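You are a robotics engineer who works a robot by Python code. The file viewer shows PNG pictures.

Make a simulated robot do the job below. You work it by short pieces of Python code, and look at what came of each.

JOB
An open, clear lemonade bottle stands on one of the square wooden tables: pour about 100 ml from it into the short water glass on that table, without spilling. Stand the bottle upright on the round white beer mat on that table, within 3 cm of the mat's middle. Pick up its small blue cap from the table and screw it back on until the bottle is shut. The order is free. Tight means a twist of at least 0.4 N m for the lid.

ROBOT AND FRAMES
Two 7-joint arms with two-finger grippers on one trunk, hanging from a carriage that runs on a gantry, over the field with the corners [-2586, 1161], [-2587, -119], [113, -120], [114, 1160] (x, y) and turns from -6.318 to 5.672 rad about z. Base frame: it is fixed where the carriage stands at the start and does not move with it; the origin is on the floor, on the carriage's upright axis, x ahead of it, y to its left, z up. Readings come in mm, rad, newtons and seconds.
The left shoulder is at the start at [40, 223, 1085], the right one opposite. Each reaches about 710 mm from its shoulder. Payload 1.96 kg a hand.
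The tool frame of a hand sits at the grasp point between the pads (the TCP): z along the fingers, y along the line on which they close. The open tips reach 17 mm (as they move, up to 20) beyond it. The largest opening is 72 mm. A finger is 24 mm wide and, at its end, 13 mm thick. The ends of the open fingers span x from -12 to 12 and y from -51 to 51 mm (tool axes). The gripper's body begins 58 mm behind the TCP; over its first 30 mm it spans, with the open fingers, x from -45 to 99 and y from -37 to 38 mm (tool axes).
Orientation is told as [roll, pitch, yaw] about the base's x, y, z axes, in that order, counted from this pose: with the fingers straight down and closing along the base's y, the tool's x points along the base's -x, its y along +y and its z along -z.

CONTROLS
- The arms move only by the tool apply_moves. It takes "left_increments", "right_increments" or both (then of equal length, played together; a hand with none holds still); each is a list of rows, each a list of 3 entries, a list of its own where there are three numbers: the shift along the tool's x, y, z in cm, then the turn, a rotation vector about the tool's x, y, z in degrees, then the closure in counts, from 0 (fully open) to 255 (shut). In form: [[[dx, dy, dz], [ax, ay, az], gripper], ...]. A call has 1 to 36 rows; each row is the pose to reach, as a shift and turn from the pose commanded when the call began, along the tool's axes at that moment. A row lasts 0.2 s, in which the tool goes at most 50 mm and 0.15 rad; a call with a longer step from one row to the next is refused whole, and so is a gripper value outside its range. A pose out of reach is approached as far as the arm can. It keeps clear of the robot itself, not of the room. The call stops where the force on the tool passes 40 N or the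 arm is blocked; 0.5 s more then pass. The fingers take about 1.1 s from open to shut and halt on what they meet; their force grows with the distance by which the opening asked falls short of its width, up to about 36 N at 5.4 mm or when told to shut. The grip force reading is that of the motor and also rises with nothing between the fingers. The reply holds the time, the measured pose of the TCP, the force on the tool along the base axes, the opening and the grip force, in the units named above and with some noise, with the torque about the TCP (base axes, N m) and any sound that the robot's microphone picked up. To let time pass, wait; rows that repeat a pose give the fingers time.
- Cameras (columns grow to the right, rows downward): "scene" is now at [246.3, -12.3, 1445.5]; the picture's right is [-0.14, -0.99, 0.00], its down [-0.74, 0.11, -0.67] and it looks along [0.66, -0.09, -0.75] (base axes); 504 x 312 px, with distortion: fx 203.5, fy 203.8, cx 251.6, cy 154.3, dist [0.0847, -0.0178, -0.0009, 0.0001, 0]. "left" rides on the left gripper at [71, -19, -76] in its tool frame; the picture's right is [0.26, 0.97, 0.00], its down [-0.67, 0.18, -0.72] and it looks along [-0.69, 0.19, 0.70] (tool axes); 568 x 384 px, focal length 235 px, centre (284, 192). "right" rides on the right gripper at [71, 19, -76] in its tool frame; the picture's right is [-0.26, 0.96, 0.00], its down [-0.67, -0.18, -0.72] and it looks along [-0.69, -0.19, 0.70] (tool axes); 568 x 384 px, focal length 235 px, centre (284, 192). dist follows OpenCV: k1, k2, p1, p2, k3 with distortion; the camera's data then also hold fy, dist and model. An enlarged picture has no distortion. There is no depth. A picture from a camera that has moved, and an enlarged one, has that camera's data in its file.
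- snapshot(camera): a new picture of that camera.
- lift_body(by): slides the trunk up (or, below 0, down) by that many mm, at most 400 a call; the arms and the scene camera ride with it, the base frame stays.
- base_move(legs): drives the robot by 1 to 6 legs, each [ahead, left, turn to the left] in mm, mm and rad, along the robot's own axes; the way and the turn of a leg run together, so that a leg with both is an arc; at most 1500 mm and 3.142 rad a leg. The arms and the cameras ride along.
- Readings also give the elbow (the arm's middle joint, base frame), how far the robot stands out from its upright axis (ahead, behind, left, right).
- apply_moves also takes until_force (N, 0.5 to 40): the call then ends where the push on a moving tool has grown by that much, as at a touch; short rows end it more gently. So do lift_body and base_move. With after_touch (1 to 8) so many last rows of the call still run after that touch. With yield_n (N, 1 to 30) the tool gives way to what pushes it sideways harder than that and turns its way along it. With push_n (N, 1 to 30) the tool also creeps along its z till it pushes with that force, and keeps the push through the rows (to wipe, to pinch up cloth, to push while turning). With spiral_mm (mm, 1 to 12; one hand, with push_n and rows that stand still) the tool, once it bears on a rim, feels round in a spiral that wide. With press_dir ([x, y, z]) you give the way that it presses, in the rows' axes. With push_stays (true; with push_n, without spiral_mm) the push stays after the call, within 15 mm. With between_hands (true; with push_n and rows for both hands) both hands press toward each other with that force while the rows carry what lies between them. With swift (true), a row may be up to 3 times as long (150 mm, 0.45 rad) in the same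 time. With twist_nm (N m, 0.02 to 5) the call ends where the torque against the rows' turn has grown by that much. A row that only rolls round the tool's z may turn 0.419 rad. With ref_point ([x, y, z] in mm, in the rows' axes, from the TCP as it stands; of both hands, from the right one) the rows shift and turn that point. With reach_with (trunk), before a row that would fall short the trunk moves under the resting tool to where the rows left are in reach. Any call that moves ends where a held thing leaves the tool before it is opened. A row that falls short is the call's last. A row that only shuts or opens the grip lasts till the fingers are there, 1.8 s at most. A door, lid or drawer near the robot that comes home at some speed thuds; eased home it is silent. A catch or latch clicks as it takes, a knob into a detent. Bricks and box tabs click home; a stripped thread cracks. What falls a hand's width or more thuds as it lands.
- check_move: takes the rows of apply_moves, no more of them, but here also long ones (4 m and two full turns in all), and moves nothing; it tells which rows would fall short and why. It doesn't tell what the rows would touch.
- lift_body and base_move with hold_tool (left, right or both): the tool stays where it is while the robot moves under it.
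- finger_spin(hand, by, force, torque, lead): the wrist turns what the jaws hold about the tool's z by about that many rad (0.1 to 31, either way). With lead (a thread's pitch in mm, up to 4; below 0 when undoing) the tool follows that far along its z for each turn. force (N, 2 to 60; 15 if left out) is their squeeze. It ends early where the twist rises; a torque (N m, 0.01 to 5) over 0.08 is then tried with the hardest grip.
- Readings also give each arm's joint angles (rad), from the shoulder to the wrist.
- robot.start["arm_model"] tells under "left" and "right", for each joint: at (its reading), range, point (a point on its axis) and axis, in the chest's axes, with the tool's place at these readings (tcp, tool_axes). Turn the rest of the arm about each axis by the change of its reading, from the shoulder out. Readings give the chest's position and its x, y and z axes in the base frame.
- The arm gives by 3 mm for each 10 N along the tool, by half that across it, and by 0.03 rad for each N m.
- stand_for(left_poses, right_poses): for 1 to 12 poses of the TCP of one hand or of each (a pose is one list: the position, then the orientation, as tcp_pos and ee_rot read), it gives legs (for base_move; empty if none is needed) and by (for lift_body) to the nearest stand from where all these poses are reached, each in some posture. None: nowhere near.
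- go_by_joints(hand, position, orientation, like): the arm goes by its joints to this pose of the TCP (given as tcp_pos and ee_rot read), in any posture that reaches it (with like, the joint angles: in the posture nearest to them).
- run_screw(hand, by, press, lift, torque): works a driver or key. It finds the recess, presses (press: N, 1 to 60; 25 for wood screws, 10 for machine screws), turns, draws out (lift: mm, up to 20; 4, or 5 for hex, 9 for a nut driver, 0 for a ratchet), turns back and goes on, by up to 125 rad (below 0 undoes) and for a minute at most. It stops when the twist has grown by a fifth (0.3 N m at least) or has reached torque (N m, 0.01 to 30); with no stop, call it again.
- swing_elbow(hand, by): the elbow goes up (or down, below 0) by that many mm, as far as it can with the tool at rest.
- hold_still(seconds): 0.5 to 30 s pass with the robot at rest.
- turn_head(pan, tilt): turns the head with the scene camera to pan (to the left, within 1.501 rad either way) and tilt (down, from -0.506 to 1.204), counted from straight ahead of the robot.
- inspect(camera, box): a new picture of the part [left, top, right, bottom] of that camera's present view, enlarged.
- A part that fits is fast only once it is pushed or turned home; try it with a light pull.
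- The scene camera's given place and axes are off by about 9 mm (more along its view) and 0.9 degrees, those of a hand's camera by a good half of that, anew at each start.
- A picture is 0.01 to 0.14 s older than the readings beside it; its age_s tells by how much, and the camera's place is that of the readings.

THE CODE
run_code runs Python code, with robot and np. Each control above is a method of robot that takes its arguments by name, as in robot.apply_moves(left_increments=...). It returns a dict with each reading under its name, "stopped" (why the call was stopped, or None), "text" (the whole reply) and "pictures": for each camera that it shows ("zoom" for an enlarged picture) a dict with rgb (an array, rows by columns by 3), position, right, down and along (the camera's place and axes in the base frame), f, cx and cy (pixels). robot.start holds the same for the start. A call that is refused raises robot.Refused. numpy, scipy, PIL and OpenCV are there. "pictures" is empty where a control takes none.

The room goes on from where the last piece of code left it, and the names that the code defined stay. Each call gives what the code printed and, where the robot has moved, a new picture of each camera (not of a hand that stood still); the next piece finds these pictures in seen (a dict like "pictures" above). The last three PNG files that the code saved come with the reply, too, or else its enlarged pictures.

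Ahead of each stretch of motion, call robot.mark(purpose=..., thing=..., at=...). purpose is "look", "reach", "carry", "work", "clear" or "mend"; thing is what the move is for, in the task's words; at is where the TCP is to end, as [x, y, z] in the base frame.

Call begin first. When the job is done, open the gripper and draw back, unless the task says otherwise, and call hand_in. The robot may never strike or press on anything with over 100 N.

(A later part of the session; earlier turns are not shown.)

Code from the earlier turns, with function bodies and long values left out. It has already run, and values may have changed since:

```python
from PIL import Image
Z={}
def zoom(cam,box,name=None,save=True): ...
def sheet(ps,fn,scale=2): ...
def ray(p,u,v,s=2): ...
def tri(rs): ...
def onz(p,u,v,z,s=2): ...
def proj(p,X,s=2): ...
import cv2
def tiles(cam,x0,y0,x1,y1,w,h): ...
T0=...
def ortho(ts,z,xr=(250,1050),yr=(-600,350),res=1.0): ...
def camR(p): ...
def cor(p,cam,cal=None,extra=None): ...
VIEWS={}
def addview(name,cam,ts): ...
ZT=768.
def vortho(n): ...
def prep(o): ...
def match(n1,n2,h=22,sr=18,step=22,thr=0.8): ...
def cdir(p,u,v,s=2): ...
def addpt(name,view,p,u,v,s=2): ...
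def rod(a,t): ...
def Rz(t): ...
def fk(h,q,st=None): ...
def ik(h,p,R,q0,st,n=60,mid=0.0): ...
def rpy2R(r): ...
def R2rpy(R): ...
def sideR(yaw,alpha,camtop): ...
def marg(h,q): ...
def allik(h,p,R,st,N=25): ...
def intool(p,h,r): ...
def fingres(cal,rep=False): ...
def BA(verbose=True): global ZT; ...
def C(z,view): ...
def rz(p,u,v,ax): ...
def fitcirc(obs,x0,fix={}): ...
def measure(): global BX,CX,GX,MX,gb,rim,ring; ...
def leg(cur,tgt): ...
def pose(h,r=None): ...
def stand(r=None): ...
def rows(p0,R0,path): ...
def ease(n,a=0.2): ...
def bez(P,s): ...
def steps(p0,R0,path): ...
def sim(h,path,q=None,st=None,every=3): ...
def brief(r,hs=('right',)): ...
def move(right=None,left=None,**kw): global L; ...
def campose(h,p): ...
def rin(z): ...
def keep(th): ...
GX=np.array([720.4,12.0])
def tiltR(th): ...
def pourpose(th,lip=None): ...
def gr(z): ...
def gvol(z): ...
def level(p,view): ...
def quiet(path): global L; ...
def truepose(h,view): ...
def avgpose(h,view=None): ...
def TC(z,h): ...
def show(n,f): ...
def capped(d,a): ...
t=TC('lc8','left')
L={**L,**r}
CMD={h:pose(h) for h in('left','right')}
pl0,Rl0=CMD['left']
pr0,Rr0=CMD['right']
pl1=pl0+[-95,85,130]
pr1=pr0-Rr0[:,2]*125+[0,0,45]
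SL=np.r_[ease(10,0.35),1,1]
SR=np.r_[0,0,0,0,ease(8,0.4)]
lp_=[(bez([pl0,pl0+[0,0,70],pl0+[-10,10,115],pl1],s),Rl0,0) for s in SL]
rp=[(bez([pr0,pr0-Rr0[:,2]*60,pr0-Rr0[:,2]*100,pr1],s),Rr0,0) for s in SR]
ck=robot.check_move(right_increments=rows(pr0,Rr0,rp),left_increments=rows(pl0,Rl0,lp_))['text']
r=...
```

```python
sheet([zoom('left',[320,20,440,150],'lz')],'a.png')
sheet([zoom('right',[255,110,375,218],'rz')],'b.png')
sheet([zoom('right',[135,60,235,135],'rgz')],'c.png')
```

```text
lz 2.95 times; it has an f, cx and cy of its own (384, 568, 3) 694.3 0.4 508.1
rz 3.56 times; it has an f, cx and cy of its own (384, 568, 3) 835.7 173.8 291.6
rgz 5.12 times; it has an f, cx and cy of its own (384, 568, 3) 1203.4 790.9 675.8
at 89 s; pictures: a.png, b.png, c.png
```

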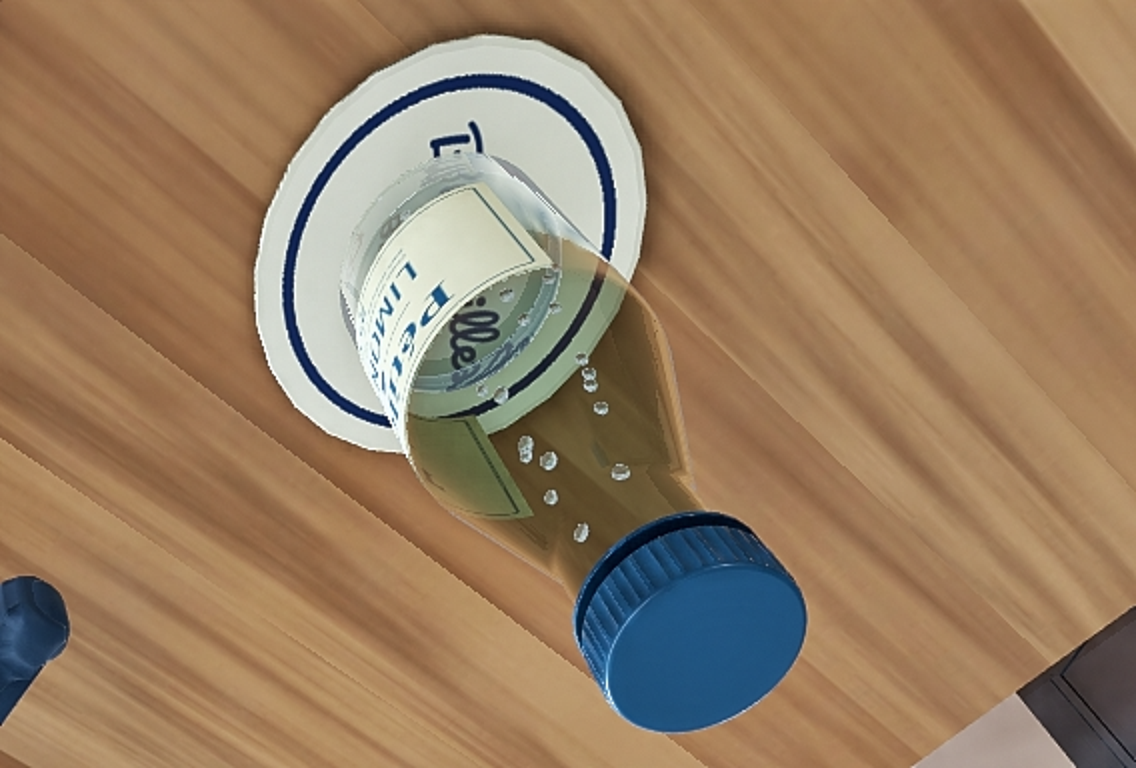

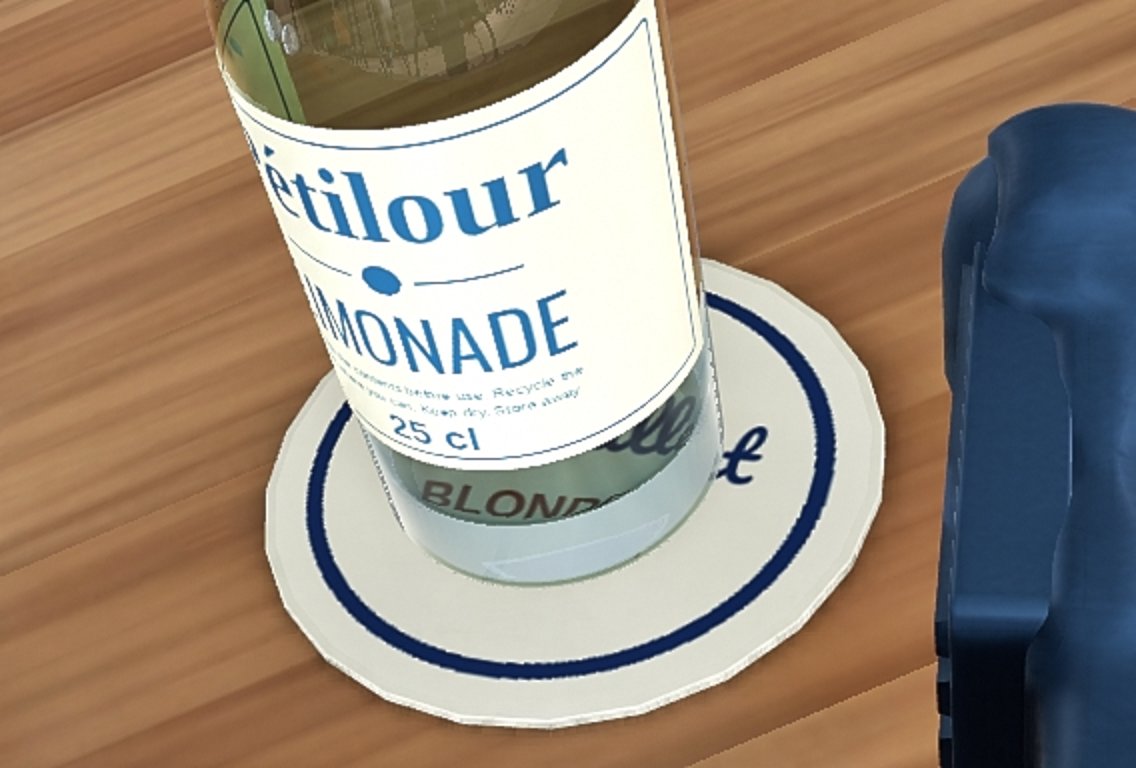

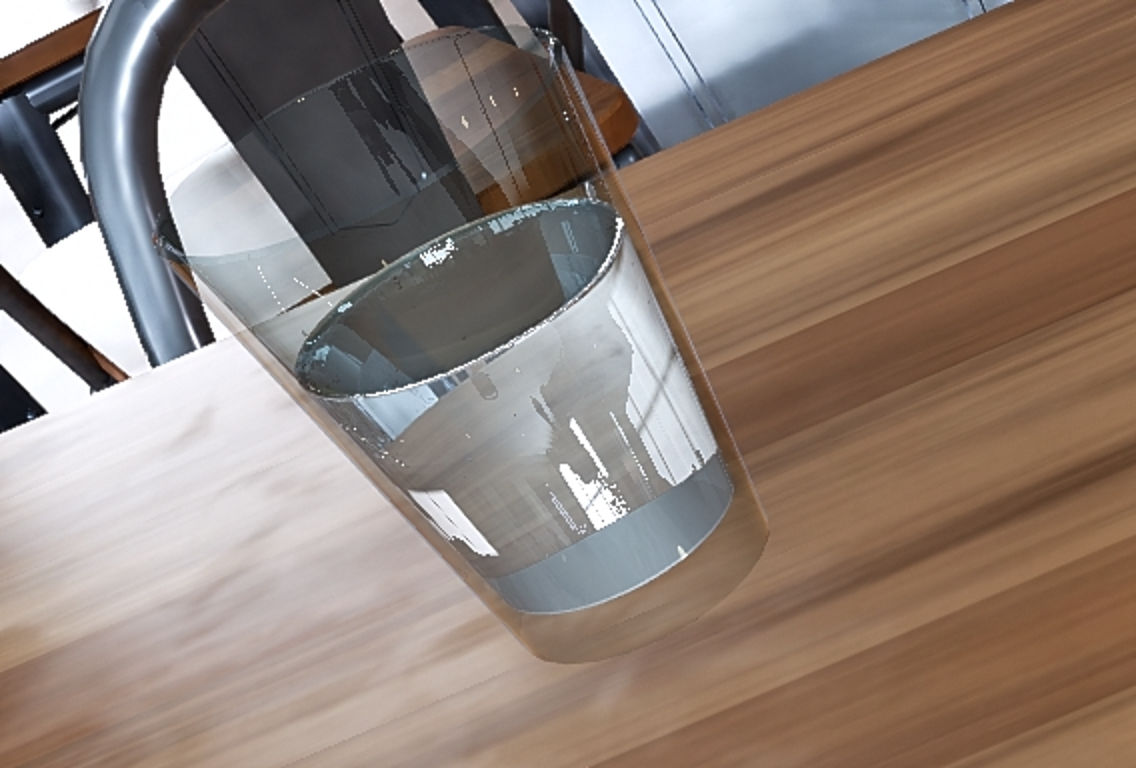

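```python
g=cor(Z['rgz'],'right');b=cor(Z['rz'],'right')
gb0,e=fitcirc([(g,[(535,655),(580,664),(660,645),(730,595),(768,535)])],[*GX,760,25.5],{2:ZT});fx={0:gb0[0],1:gb0[1]};print(gb0)
s,e=fitcirc([(g,[(297,370),(345,300),(450,232),(570,198),(623,225),(580,300),(480,360),(350,398)])],[*GX,815,30],fx)
f,e2=fitcirc([(g,[(510,605),(545,614),(620,595),(700,545),(733,495)])],[*GX,770,23],fx)
print(s,f,'ml',np.pi*(s[2]-f[2])*(s[3]**2+s[3]*f[3]+f[3]**2)/3000)
m,_=fitcirc([(b,[(315,510),(370,618),(520,671),(700,632),(810,520),(820,410),(760,318),(340,420)])],[602,-273,762,43],{2:ZT+2})
bb,_=fitcirc([(b,[(410,540),(460,575),(540,589),(630,567),(700,510),(722,460)])],[602,-273,762,27],{2:ZT+2});print(m,bb,np.linalg.norm(m[:2]-bb[:2]))
print('orange',onz(cor(seen['right'],'right'),54,348,ZT+33,1),onz(C('sall','scene0'),497,548,ZT+33))
```

```text
[718.73  10.39 760.45  25.09]
[718.73  10.39 818.79  30.97] [718.73  10.39 770.9   23.86] ml 113.72158865641123
[ 604.04 -274.59  762.45   43.18] [ 604.45 -272.89  762.45   28.14] 1.7443084759822267
orange [ 361.84 -124.81  793.45] [346.7  -86.64 793.45]
at 89 s; pictures: none, as the robot has not moved
```

```python
def cone(p,cam,seed):
    q=cor(p,cam);f=np.asarray(p['rgb'],np.float32)
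    m=((f[...,2]<0.25*f[...,0])&(f[...,0]>90)).astype(np.uint8);m=cv2.morphologyEx(m,cv2.MORPH_OPEN,np.ones((3,3),np.uint8))
    cs,_=cv2.findContours(m,cv2.RETR_EXTERNAL,cv2.CHAIN_APPROX_NONE)
    c=max(cs,key=lambda c:cv2.pointPolygonTest(cv2.convexHull(c),seed,True));c=cv2.convexHull(c)[:,0,:]
    c=c[(c[:,0]>1)&(c[:,1]>1)&(c[:,0]<f.shape[1]-2)&(c[:,1]<f.shape[0]-2)]
    D=np.array([ray(q,u+.5,v+.5,1)[1] for u,v in c]);a=np.linalg.lstsq(D,np.ones(len(D)),rcond=None)[0];n=np.linalg.norm(a)
    s=np.sqrt(1-1/n**2);a/=n;d=(q['position'][2]-ZT)/(s-a[2]);return q['position']+a*d,d*s,len(c)
print('start scene',cone(Z['sall'],'scene',(248,274)))
print('start left',cone(robot.start['pictures']['left'],'left',(187,3)))
print('now right',cone(seen['right'],'right',(54,348)))
print('now left',cone(seen['left'],'left',(158,4)))
o=[ortho([cor(p,h)],ZT+36,(250,750),(-380,100)) for p,h in((Z['sall'],'scene'),(seen['right'],'right'),(seen['left'],'left'))]
Image.fromarray(np.concatenate(o,1)).save('a.png')
```

```text
start scene (array([347.37, -84.91, 793.72]), np.float64(33.269916048405136), 19)
start left (array([347.32, -78.85, 794.47]), np.float64(34.019475395219274), 7)
now right (array([ 365.59, -119.39,  787.12]), np.float64(26.673450381133325), 29)
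now left (array([ 364.07, -104.5 ,  782.06]), np.float64(21.61069064725878), 6)
at 89 s; pictures: a.png
```

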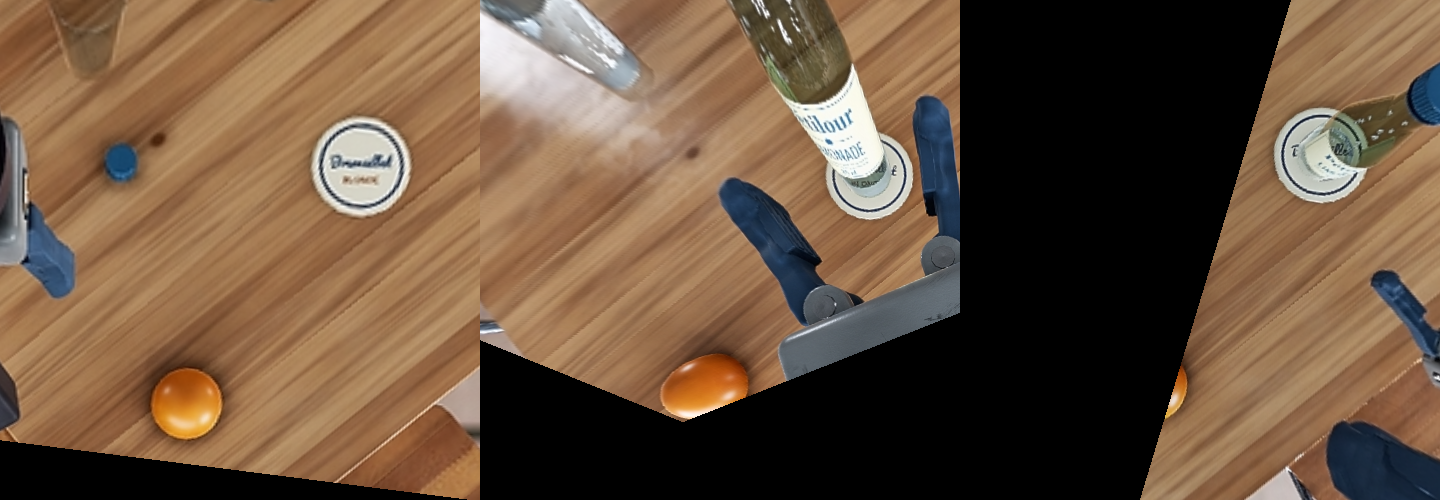

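```python
zr=zoom('right',[0,280,150,384],'ro');zl=zoom('left',[110,0,210,60],'lo')
o=[ortho([cor(p,h) for p in ps],ZT,(260,460),(-190,10),0.5) for ps,h in((T0['scene'],'scene'),([zr],'right'),([zl],'left'),(VIEWS['left6']['ts'],'left'))]
for im in o:cv2.circle(im,(int((10+89)/0.5),int((460-352)/0.5)),72,(0,255,0),1)
Image.fromarray(np.concatenate([np.concatenate(o[:2],1),np.concatenate(o[2:],1)],0)).save('a.png')
sheet([zr],'b.png')
```

```text
ro 3.69 times; it has an f, cx and cy of its own (384, 568, 3) 867.8 1048.6 -324.9
lo 5.68 times; it has an f, cx and cy of its own (384, 568, 3) 1335.0 988.3 1090.6
at 89 s; pictures: a.png, b.png
```

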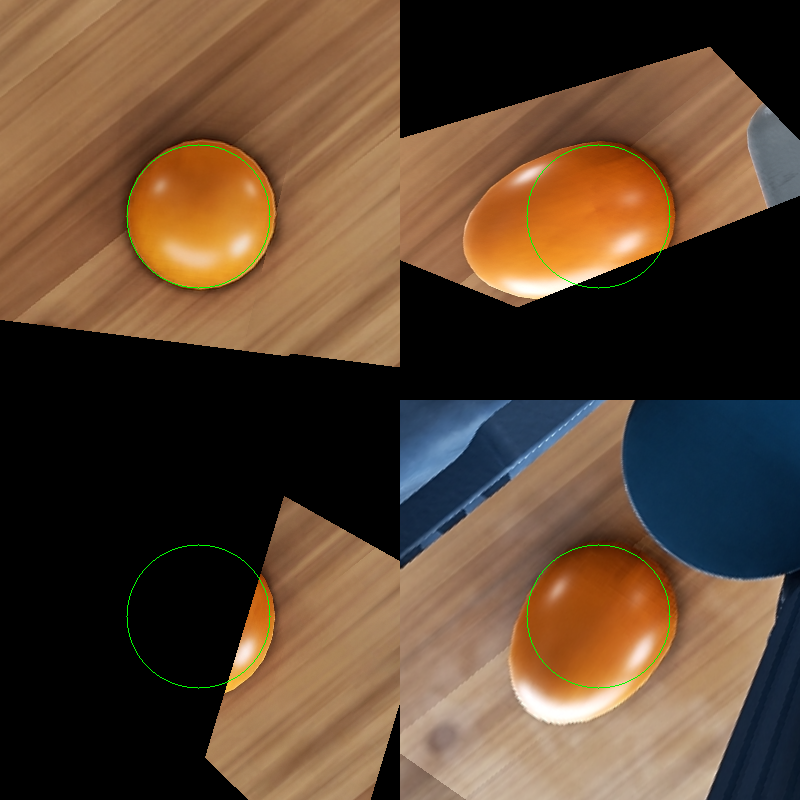

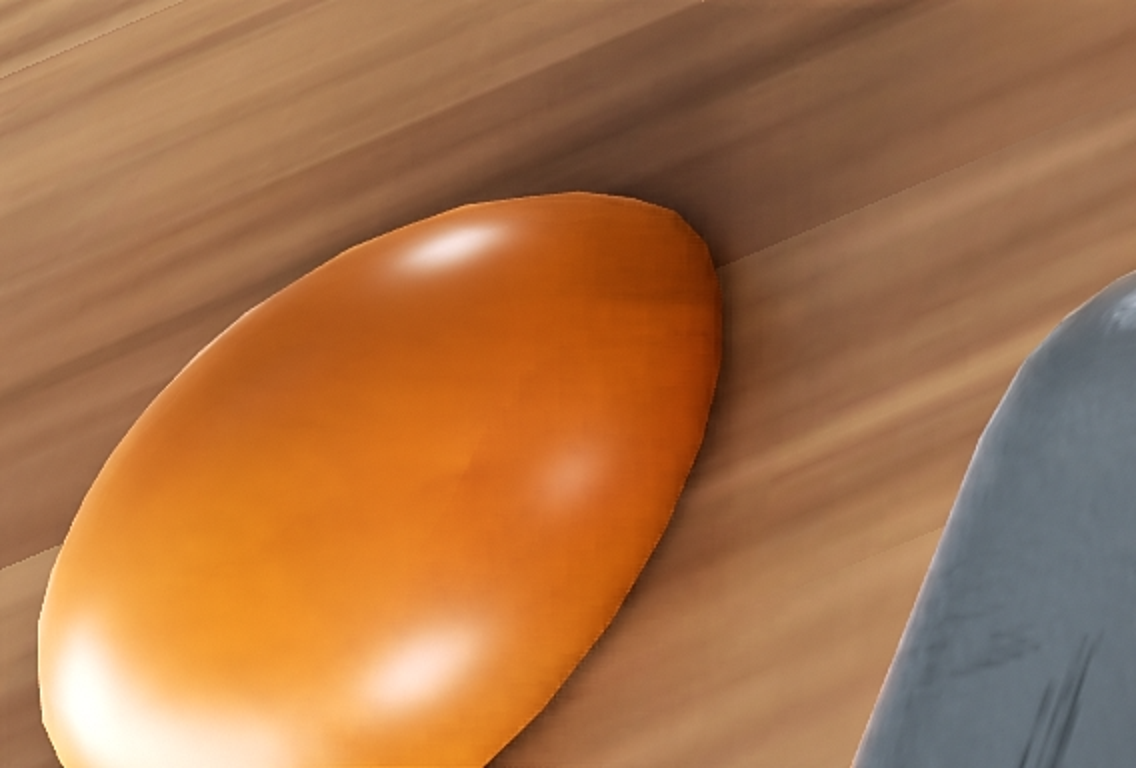

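Request:
hand_in()

```text
Handed in.
```

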